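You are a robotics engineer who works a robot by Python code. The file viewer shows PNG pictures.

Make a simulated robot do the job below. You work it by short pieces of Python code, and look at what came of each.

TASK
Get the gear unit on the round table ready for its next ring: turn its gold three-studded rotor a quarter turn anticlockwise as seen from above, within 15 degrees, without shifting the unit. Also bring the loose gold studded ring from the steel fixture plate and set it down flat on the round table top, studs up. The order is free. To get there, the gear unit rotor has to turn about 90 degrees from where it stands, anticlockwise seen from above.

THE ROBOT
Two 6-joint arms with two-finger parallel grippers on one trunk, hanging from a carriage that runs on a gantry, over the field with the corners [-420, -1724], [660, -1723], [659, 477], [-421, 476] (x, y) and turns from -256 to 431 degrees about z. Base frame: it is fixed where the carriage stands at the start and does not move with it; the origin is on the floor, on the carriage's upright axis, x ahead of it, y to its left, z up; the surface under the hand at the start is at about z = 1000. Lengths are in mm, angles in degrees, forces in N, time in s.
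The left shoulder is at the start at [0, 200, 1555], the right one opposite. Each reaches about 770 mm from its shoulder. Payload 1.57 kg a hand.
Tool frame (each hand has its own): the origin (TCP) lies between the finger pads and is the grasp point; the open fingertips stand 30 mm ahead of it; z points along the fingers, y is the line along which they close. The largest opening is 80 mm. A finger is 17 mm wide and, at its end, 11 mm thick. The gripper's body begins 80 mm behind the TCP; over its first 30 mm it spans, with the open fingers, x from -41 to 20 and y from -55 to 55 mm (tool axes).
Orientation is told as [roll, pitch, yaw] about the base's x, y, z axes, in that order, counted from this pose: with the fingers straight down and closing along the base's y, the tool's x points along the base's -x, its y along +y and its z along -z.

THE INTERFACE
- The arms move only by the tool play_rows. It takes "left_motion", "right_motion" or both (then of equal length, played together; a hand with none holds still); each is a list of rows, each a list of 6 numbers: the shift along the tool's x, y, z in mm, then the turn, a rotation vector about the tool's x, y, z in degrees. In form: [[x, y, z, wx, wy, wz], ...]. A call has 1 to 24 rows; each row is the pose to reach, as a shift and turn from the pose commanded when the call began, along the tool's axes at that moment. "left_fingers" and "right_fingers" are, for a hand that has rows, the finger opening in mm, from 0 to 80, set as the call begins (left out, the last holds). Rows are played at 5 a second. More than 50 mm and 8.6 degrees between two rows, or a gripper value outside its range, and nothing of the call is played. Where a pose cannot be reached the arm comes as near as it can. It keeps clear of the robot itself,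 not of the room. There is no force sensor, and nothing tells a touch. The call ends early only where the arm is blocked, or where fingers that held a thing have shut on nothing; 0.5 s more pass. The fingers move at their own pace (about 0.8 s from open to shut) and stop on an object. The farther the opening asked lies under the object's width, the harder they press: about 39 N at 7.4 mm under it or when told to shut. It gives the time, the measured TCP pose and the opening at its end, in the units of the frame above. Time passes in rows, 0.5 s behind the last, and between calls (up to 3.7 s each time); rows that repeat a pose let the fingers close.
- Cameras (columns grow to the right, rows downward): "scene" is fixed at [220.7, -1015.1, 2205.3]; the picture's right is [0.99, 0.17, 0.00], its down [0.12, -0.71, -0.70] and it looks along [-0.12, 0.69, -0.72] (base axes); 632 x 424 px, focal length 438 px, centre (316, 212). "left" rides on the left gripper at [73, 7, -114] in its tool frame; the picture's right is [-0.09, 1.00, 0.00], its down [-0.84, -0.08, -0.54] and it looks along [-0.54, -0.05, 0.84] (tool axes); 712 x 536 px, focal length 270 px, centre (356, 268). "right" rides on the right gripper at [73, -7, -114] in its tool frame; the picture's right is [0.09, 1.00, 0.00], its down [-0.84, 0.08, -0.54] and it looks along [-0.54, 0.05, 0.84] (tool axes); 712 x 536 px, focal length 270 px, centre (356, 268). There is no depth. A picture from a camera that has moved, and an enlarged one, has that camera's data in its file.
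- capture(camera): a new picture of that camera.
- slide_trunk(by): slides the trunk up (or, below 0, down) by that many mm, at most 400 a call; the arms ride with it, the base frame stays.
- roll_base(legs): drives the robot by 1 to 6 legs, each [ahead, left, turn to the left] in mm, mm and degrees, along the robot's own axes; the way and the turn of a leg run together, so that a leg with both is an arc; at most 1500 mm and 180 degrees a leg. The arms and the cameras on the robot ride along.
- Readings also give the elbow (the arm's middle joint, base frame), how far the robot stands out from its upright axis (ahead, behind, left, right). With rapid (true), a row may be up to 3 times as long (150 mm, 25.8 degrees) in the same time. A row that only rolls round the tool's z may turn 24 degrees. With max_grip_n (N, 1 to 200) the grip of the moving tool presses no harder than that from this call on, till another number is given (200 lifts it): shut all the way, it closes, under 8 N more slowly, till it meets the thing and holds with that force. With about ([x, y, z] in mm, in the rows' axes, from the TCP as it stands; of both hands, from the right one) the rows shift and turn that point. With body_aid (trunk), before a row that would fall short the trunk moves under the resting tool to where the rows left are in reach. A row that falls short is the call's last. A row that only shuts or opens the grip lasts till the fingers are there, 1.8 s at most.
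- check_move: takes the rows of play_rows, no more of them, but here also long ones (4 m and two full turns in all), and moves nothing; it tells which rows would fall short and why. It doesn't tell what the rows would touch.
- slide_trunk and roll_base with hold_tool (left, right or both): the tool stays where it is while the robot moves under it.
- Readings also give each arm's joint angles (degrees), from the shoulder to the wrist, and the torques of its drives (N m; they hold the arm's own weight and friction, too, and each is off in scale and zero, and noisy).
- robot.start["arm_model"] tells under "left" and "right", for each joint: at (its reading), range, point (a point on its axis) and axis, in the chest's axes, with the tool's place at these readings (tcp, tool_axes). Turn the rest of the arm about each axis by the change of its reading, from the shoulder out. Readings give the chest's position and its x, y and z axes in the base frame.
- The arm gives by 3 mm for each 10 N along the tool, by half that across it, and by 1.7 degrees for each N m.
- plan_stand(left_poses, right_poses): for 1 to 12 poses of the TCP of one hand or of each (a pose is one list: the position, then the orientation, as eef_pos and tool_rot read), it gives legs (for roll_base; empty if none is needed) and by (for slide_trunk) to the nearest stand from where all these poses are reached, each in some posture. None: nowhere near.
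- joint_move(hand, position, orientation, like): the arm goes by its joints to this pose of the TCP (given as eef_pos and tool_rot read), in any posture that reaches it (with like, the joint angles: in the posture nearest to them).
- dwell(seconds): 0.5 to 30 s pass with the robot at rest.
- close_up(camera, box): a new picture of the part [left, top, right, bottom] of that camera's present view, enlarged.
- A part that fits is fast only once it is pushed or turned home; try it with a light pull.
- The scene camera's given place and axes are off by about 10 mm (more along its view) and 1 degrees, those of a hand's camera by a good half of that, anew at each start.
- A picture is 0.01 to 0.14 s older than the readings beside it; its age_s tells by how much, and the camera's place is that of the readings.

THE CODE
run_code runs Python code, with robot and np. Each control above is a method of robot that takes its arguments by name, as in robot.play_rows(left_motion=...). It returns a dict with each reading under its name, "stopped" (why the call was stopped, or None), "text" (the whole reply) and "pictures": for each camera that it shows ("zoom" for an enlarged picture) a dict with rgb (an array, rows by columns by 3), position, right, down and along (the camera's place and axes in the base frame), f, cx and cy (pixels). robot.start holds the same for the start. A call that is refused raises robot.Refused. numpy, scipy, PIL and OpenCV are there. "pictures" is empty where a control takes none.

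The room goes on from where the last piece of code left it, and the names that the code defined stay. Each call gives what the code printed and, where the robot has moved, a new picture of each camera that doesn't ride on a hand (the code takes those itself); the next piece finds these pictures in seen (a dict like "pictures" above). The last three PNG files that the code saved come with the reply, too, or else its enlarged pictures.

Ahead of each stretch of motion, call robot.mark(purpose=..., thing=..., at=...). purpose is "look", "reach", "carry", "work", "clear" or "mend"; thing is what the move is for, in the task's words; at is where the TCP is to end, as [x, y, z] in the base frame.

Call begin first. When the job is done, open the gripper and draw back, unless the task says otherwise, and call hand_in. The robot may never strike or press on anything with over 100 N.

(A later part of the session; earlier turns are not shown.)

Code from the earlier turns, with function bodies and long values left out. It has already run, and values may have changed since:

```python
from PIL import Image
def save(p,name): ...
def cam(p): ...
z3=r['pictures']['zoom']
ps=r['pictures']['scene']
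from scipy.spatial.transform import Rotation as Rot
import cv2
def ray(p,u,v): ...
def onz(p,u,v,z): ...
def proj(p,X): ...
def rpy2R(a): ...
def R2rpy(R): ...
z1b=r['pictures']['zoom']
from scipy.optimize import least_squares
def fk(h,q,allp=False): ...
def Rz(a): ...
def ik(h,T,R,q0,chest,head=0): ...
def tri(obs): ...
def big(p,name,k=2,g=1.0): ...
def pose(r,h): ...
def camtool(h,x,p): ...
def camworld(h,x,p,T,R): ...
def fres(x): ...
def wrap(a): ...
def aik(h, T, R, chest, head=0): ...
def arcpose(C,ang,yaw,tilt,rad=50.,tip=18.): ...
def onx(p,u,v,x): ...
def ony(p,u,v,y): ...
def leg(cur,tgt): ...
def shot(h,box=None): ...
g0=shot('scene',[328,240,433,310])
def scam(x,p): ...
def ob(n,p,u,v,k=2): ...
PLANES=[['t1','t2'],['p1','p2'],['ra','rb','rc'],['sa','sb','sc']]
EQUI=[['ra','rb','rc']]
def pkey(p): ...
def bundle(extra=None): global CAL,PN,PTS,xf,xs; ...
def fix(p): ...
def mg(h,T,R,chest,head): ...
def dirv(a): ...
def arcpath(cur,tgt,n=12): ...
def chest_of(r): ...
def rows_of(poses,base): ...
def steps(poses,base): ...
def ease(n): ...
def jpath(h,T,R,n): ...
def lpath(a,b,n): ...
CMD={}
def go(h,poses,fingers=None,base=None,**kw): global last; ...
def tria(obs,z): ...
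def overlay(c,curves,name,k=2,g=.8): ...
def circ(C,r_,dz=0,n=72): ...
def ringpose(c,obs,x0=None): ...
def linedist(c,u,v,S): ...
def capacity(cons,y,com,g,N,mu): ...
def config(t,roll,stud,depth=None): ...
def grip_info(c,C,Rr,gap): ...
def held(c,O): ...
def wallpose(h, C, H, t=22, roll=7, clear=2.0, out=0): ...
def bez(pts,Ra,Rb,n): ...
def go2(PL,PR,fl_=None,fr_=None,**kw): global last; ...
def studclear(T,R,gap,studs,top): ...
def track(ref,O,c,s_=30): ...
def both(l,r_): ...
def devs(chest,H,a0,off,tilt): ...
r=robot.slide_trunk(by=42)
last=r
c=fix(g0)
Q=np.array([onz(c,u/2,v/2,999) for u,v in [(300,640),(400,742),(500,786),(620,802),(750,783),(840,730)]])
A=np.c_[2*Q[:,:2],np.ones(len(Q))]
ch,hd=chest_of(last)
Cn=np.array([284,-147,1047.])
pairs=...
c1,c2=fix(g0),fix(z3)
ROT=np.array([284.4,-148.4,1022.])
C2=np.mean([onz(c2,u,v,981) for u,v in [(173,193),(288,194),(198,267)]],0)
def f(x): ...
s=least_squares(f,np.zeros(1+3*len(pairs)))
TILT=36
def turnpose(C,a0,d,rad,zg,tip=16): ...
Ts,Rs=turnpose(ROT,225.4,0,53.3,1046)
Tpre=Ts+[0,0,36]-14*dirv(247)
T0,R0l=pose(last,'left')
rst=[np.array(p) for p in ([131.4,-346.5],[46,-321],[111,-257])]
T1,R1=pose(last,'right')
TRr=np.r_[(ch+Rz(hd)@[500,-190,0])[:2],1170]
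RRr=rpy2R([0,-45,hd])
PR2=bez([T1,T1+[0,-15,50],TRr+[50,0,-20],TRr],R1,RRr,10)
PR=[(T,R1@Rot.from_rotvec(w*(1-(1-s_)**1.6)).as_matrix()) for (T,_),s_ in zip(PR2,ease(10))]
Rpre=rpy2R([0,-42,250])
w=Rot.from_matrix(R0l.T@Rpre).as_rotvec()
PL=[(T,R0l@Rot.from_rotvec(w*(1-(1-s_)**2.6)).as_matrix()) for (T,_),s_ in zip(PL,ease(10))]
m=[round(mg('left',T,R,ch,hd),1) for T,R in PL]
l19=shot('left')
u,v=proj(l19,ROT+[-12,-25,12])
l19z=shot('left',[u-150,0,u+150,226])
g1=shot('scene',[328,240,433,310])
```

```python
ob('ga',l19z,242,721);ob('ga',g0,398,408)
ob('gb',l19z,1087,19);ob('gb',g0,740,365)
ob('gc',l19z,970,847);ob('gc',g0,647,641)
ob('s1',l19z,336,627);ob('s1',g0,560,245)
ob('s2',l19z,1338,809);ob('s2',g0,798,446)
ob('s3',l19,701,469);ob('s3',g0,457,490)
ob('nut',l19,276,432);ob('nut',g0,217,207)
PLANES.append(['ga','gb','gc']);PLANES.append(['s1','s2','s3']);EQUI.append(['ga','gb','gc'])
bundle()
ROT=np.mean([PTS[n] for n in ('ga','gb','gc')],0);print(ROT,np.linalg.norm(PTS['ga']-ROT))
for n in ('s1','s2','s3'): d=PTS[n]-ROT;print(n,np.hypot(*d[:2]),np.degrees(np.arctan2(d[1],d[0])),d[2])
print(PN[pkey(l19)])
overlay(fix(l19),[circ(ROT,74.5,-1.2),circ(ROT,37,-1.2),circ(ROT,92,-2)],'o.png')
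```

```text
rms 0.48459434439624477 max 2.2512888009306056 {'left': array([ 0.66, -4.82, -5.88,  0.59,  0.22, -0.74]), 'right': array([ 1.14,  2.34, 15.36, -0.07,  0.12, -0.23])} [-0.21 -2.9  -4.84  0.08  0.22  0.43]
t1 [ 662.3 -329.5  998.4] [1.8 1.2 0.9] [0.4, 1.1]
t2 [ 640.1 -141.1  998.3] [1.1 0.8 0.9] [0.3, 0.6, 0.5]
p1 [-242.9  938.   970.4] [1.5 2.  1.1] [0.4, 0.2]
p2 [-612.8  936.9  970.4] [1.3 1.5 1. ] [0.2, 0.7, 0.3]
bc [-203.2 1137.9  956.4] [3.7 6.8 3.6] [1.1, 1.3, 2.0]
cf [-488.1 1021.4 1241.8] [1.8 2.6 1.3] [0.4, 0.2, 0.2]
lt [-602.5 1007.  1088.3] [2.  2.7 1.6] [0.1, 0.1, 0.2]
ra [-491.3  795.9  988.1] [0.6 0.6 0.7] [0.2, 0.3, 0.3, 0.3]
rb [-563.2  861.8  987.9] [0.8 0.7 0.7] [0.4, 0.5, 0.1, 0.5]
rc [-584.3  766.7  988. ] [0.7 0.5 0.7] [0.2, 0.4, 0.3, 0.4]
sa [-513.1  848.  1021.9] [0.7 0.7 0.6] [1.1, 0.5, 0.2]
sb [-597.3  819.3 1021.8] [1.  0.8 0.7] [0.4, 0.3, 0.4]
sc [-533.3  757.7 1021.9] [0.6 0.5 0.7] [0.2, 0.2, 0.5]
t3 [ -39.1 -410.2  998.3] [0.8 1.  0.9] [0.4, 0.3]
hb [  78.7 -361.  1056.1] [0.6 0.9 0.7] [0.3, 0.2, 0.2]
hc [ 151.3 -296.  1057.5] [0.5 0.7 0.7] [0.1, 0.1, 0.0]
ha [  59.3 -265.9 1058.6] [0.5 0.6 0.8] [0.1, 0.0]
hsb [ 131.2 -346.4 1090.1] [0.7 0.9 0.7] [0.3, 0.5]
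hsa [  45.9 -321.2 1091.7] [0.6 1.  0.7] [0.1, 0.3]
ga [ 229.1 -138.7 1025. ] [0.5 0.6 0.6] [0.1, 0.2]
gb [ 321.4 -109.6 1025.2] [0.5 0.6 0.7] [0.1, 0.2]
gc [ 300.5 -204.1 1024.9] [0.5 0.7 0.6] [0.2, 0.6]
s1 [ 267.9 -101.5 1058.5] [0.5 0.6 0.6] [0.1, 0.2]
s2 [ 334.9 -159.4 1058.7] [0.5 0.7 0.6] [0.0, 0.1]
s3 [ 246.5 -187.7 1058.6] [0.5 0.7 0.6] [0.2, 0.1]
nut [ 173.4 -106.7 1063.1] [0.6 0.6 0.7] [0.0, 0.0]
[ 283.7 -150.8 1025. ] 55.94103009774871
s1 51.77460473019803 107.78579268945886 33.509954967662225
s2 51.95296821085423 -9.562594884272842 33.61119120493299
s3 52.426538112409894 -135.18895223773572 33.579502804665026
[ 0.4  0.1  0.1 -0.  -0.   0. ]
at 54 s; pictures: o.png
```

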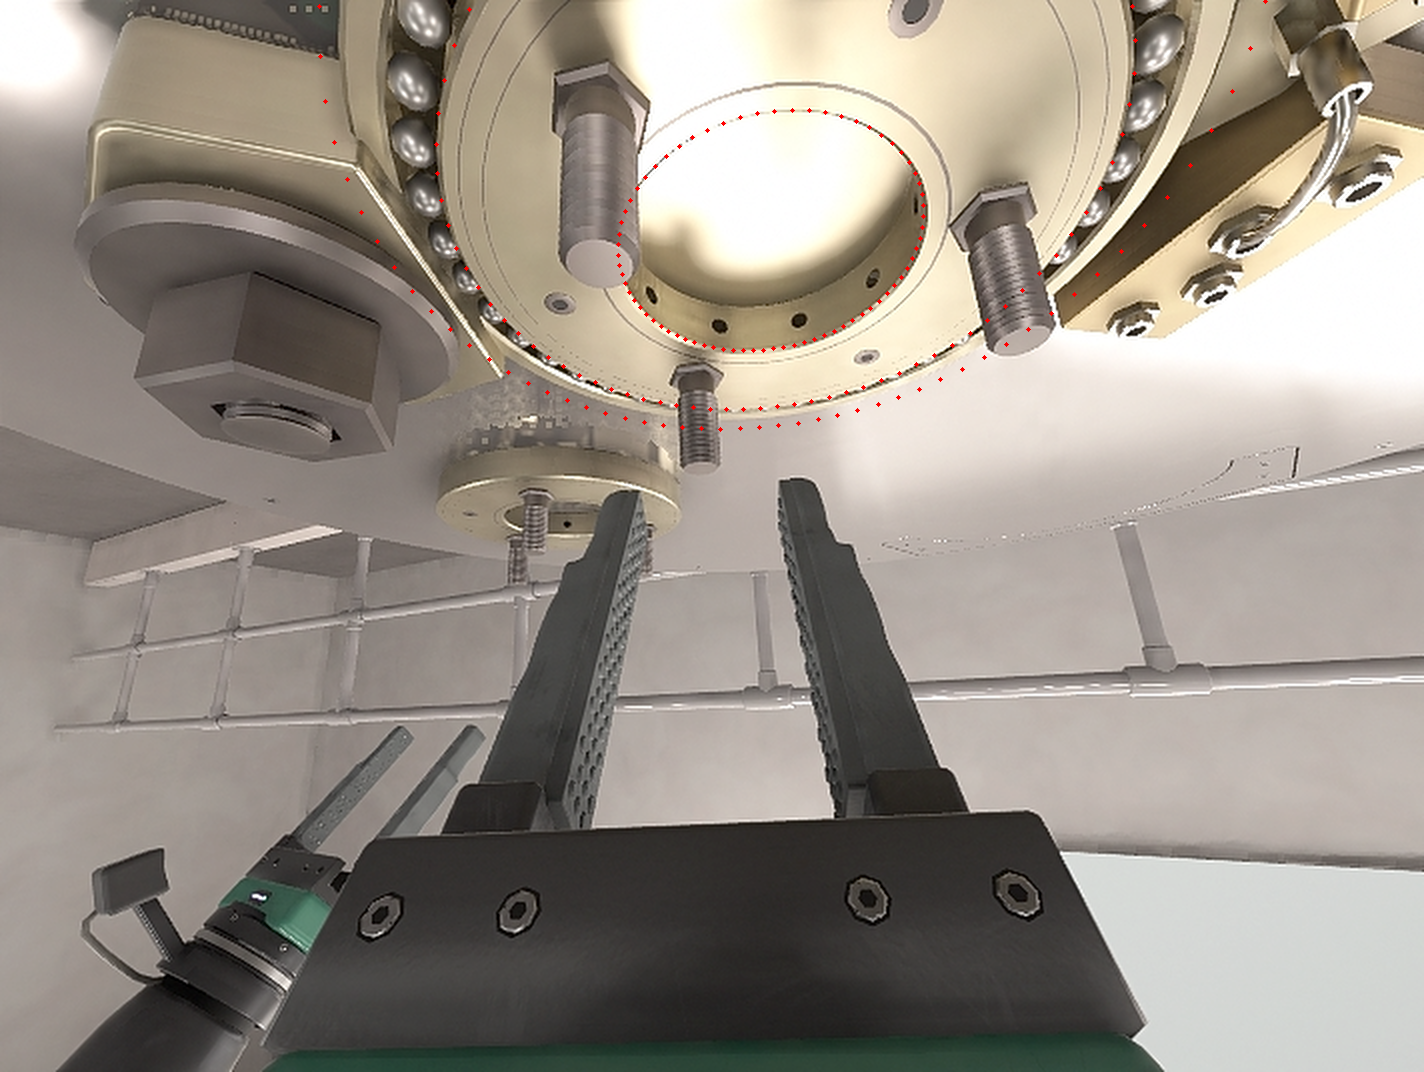

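```python
RCN=np.array([283.4,-151.2,1025.]);A0=224.8;RAD=52.6;ZG=1048.5
Ts,Rs=turnpose(RCN,A0,0,RAD,ZG)
robot.mark(purpose='reach',thing='gear unit rotor',at=[float(v) for v in Ts])
P=lpath(CMD['left'],(Ts,Rs),5);print([round(mg('left',T,R,ch,hd),1) for T,R in P])
go('left',P,32)
T,R=pose(last,'left');e=R.T@(np.r_[RCN[:2],ZG]+RAD*dirv(A0)-T);print('stud in tool',e);assert abs(e[1])<2.5 and abs(e[0])<3
go('left',[(Ts,Rs)],0,max_grip_n=14)
l20=shot('left');big(l20,'l0.png',1,.8)
assert 9<last['left_finger_gap']<16
robot.mark(purpose='work',thing='gear unit rotor',at=[float(v) for v in turnpose(RCN,A0,90,RAD,ZG)[0]])
go('left',[turnpose(RCN,A0,d,RAD,ZG) for d in (2.5,6.5,11,15)])
l21=shot('left');big(l21,'l.png',1,.8)
g2=shot('scene',[328,240,433,310]);big(g2,'g.png',2,.9)
def unitshift(g):
    A=cv2.resize(cv2.cvtColor(g0['rgb'],cv2.COLOR_RGB2GRAY),None,fx=2,fy=2,interpolation=cv2.INTER_CUBIC);B=cv2.resize(cv2.cvtColor(g['rgb'],cv2.COLOR_RGB2GRAY),None,fx=2,fy=2,interpolation=cv2.INTER_CUBIC)
    for u,v in ((217,215),(1150,490),(965,705),(1110,305),(130,430)):
        k,s_=45,40;m=cv2.matchTemplate(B[v-k-s_:v+k+s_+1,u-k-s_:u+k+s_+1],A[v-k:v+k+1,u-k:u+k+1],cv2.TM_CCOEFF_NORMED);_,q,_,l=cv2.minMaxLoc(m)
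        print((u,v),'shift mm',(np.array(l)-s_)*.28,round(q,2))
unitshift(g2)
```

```text
[np.float64(6.1), np.float64(6.1), np.float64(6.1), np.float64(6.2), np.float64(6.3)]
stopped None t 55.6 pos [ 250.1 -181.1 1060.6] rot [-0.2, -35.9, -113.0] err [ 0.3 -1.5 -0.8] [0.2 0.1 0.1] gap 32.5 q [6.4, -3.4, 0.0, 80.0, 26.3, -49.0, -47.2] tau [-0.71, 4.49, -0.5, 3.69, 0.38, 0.35, -0.07] chest [58.3, 154.5, 1634.7]
stud in tool [ 0.5 -0.9 14.6]
stopped None t 57.5 pos [ 249.6 -181.6 1060.6] rot [0.0, -35.9, -113.1] err [-0.2 -2.  -0.8] [ 0.1 -0.   0.1] gap 13.0 q [6.2, -3.4, 0.0, 80.0, 26.0, -48.8, -46.8] tau [-0.97, 3.67, -0.59, 3.8, 0.38, 0.47, -0.05] chest [58.3, 154.4, 1634.7]
stopped None t 58.8 pos [ 258.9 -189.5 1059.7] rot [0.1, -36.0, -105.0] err [-0.5 -1.9 -1.7] [-0.  -0.1 -0.1] gap 13.0 q [4.2, -3.5, 0.0, 80.0, 20.0, -44.7, -34.5] tau [-0.71, 4.58, -0.46, 3.46, 0.0, 0.53, -0.17] chest [58.2, 154.4, 1634.6]
(217, 215) shift mm [0. 0.] 0.92
(1150, 490) shift mm [0. 0.] 1.0
(965, 705) shift mm [0. 0.] 1.0
(1110, 305) shift mm [0. 0.] 1.0
(130, 430) shift mm [0. 0.] 0.98
at 59 s; pictures: scene, l0.png, l.png, g.png
```

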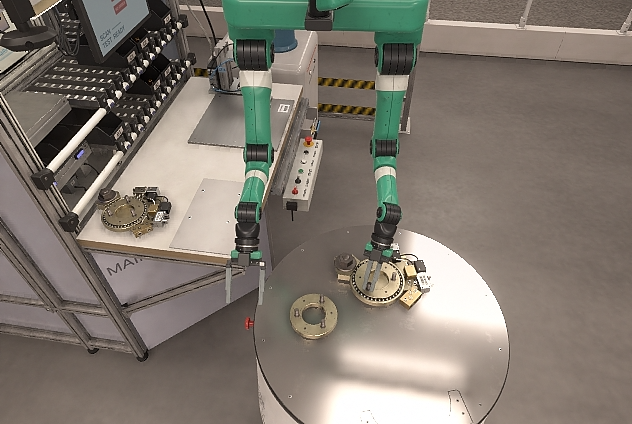

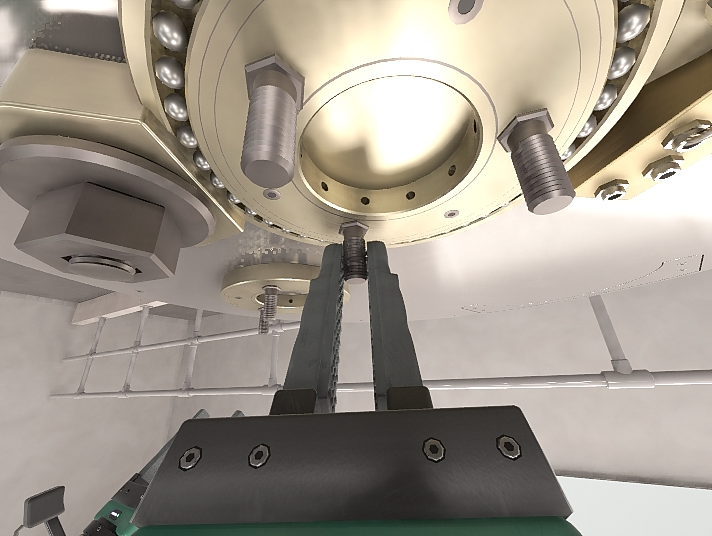

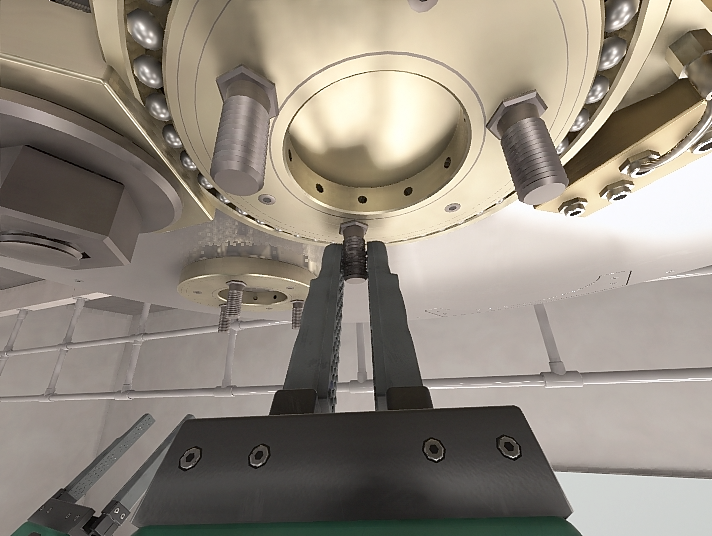

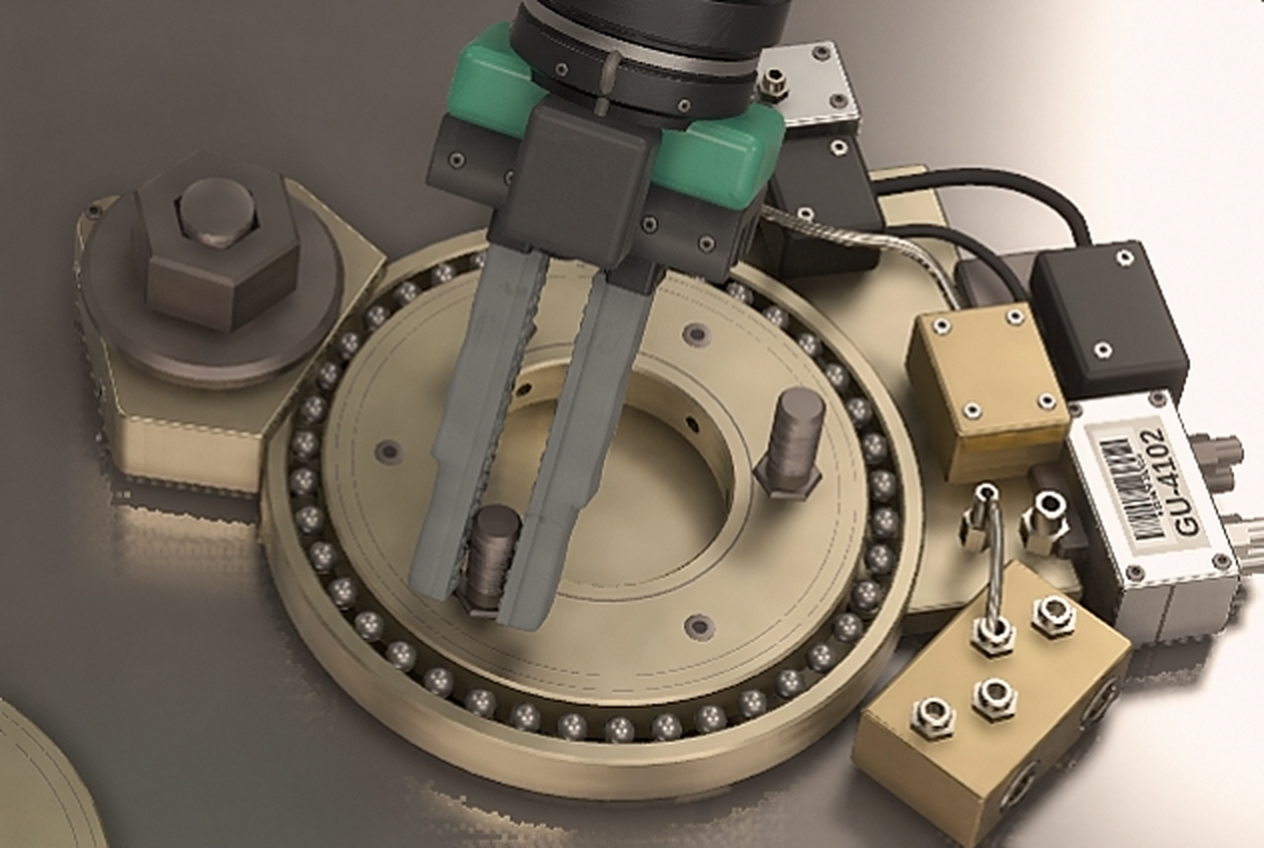

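```python
P=[turnpose(RCN,A0,15+75.5*s_,RAD,ZG) for s_ in ease(14)];print(steps(P,CMD['left']))
go('left',P)
l22=shot('left');big(l22,'l.png',1,.8)
g3=shot('scene',[328,240,433,310]);unitshift(g3)
overlay(fix(g3),[np.array([ROT+Rz(90)@(PTS[n]-ROT) for n in ('ga','gb','gc','s1','s2','s3')])],'g.png',2,.9)
```

```text
(np.float64(5.548606147713262), np.float64(3.729753806284383))
stopped None t 61.9 pos [ 316.7 -182.1 1061.1] rot [0.0, -36.0, -62.9] err [ 0.2 -2.3 -0.3] [0. 0. 0.] gap 12.9 q [-4.9, -3.3, 0.0, 79.9, -21.8, -45.9, 38.0] tau [-1.09, 3.99, -0.42, 3.31, -0.16, 0.26, -0.14] chest [58.3, 154.4, 1634.7]
(217, 215) shift mm [0. 0.] 0.96
(1150, 490) shift mm [0. 0.] 1.0
(965, 705) shift mm [0. 0.] 1.0
(1110, 305) shift mm [0. 0.] 1.0
(130, 430) shift mm [0. 0.] 0.98
at 62 s; pictures: scene, l.png, g.png
```

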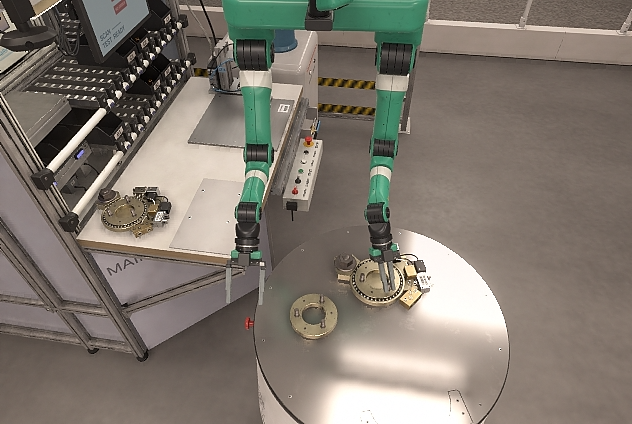

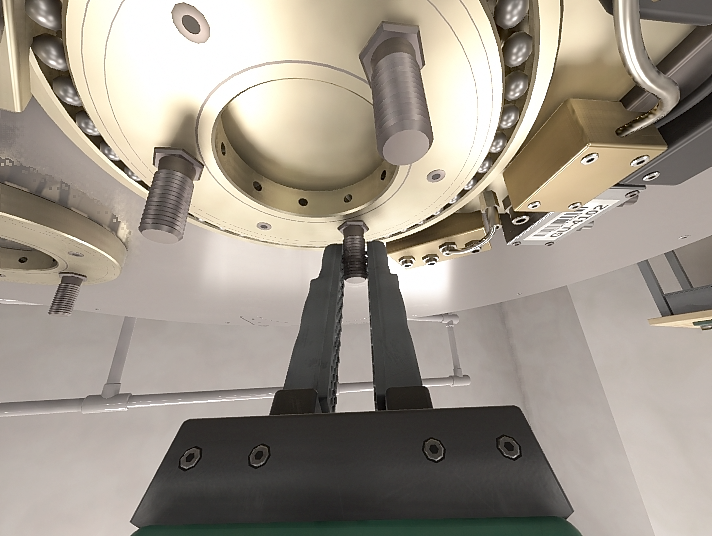

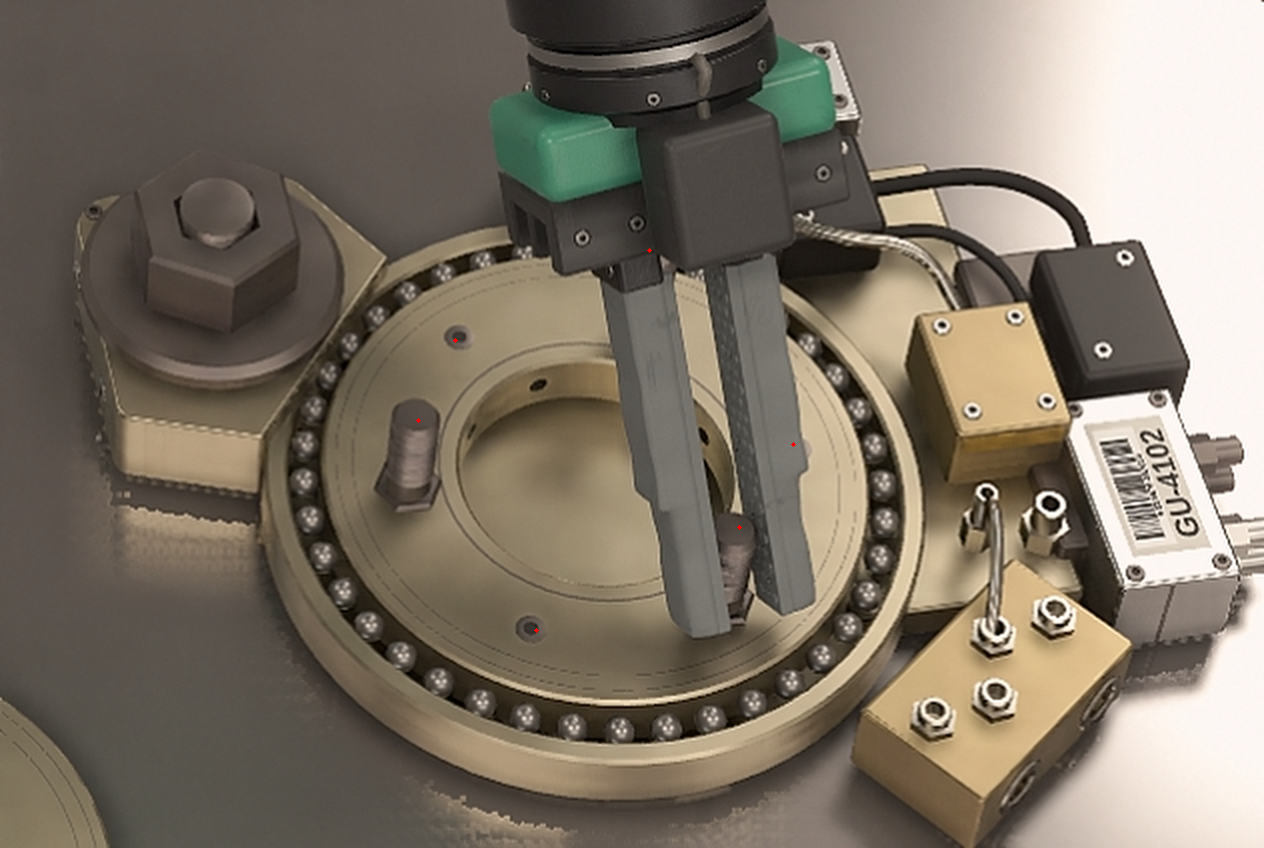

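```python
Te,Re=CMD['left'];Tu=np.array([316.,-178,1175]);Ru=rpy2R([0,-60,288])
P=[(Te,Re)]*3+lpath((Te,Re),(Tu,Ru),7);m=[round(mg('left',T,R,ch,hd),1) for T,R in P];print(m,steps(P,CMD['left']),[round((T+R@[78,7,-116])[2]) for T,R in P]);assert min(m)>1.5
robot.mark(purpose='clear',thing='gear unit rotor',at=[float(v) for v in Tu])
go('left',P,80,max_grip_n=200)
g4=shot('scene',[328,240,433,310]);unitshift(g4)
overlay(fix(g4),[np.array([ROT+Rz(90)@(PTS[n]-ROT) for n in ('ga','gb','gc','s1','s2','s3')])],'g.png',2,.9)
s23=shot('scene',[250,275,370,355]);big(s23,'s.png',2,.9)
sc2=shot('scene');Image.fromarray(np.hstack([ps['rgb'],sc2['rgb']])).save('cmp.png')
```

```text
[np.float64(9.0), np.float64(9.0), np.float64(9.0), np.float64(9.8), np.float64(11.3), np.float64(13.4), np.float64(16.1), np.float64(19.0), np.float64(21.7), np.float64(23.8)] (np.float64(20.197850813550005), np.float64(4.559146356496756)) [1109, 1109, 1109, 1115, 1123, 1133, 1143, 1152, 1160, 1165]
stopped None t 65.1 pos [ 316.2 -180.3 1174.1] rot [0.4, -60.0, -72.3] err [ 0.2 -2.3 -0.9] [ 0.1 -0.2  0. ] gap 79.9 q [-5.3, -18.8, 0.0, 104.8, -31.9, -31.3, 37.3] tau [-0.33, 2.33, -0.49, 4.47, -0.07, 0.67, -0.11] chest [58.3, 154.4, 1634.7]
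(217, 215) shift mm [0. 0.] 0.99
(1150, 490) shift mm [0. 0.] 1.0
(965, 705) shift mm [0. 0.] 1.0
(1110, 305) shift mm [0. 0.] 1.0
(130, 430) shift mm [0. 0.] 0.98
at 65 s; pictures: scene, g.png, s.png, cmp.png
```

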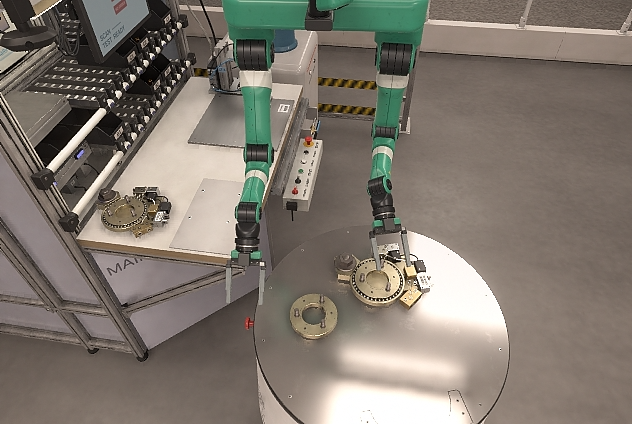

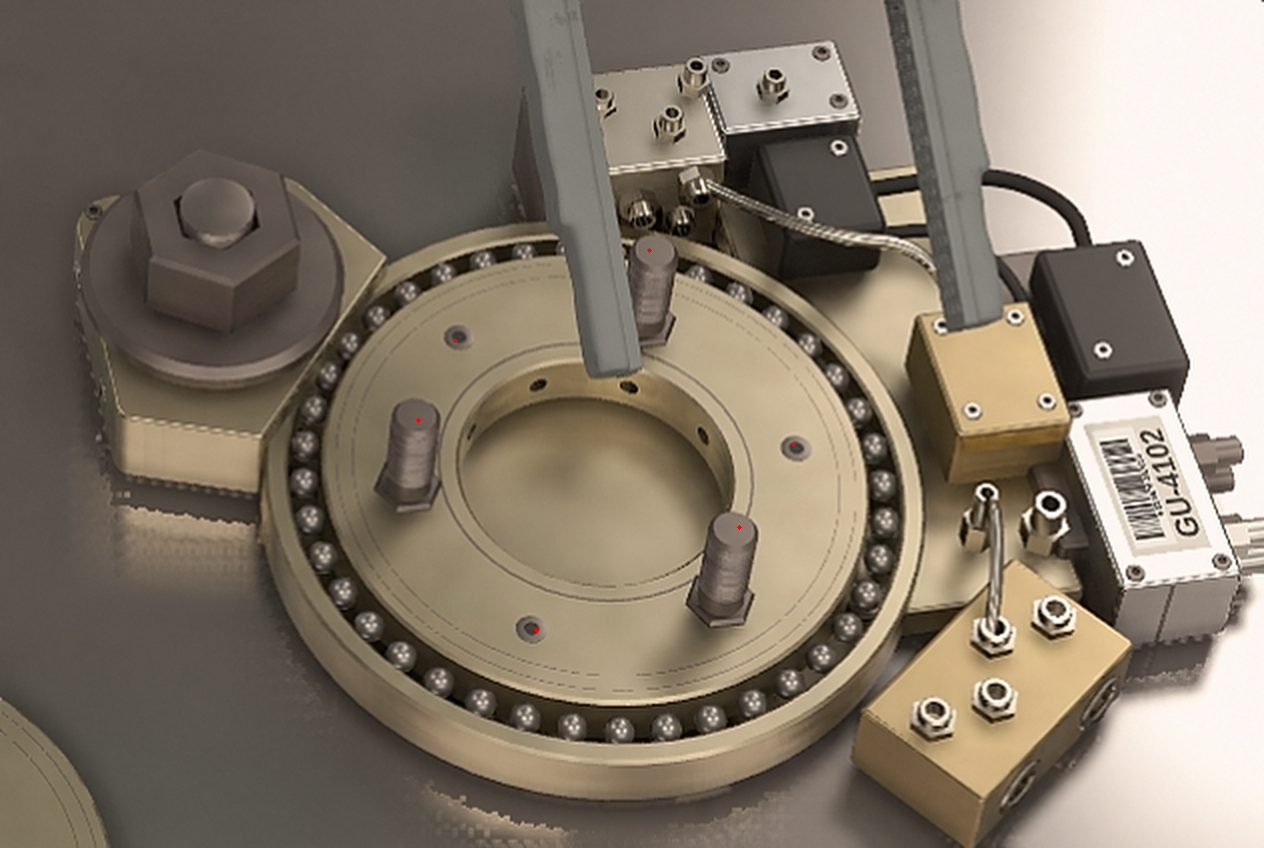

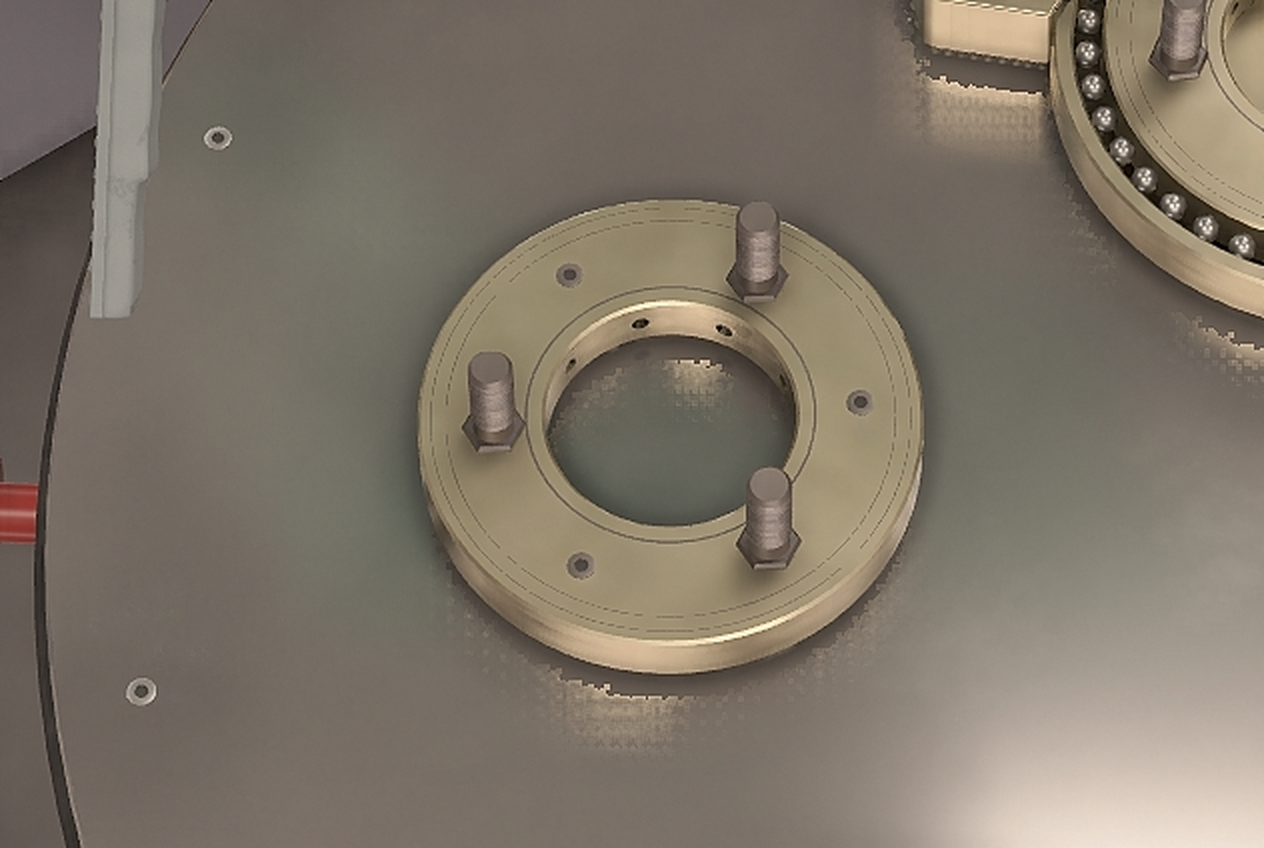

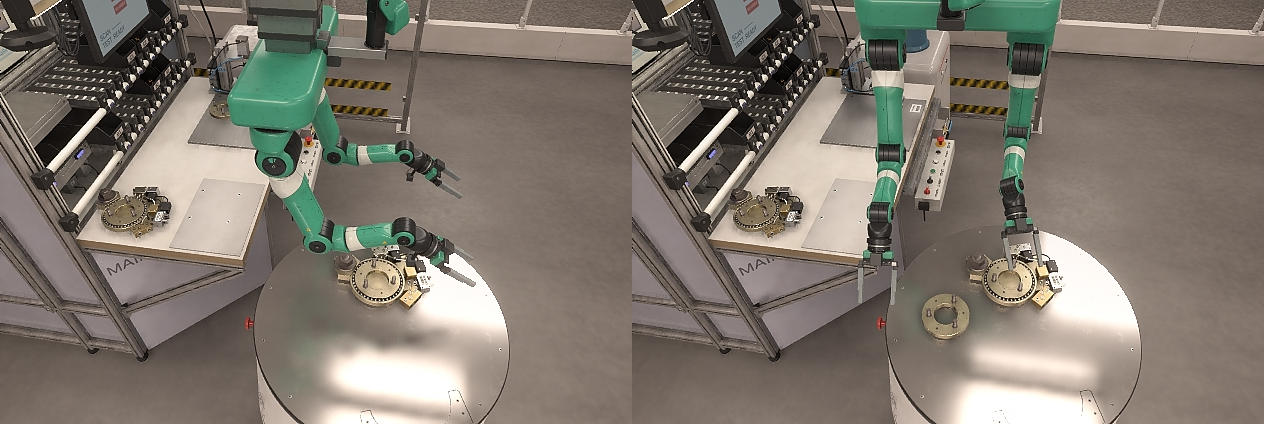

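```python
def ang(c,px):
    S=np.array([onz(c,u/2,v/2,1025) for u,v in px]);d=S-S.mean(0);return S.mean(0),np.degrees(np.arctan2(d[:,1],d[:,0]))
c0,a0=ang(fix(z1b),[(374,348),(716,305),(623,581)]);c1,a1=ang(fix(g4),[(531,629),(458,337),(795,448)])
print('turn',wrap(a1-a0),'centre shift',c1-c0)
S=np.array([onz(fix(s23),u/2,v/2,1017) for u,v in [(569,275),(860,402),(581,565)]]);print('ring',S.mean(0),np.linalg.norm(S-S.mean(0),axis=1))
```

```text
turn [88.4 88.3 88.4] centre shift [-0.1  0.   0. ]
ring [  97.  -308.2 1017. ] [56.  56.1 56.1]
at 65 s; pictures: none, as the robot has not moved
```

Request:
hand_in()

```text
Handed in.
```

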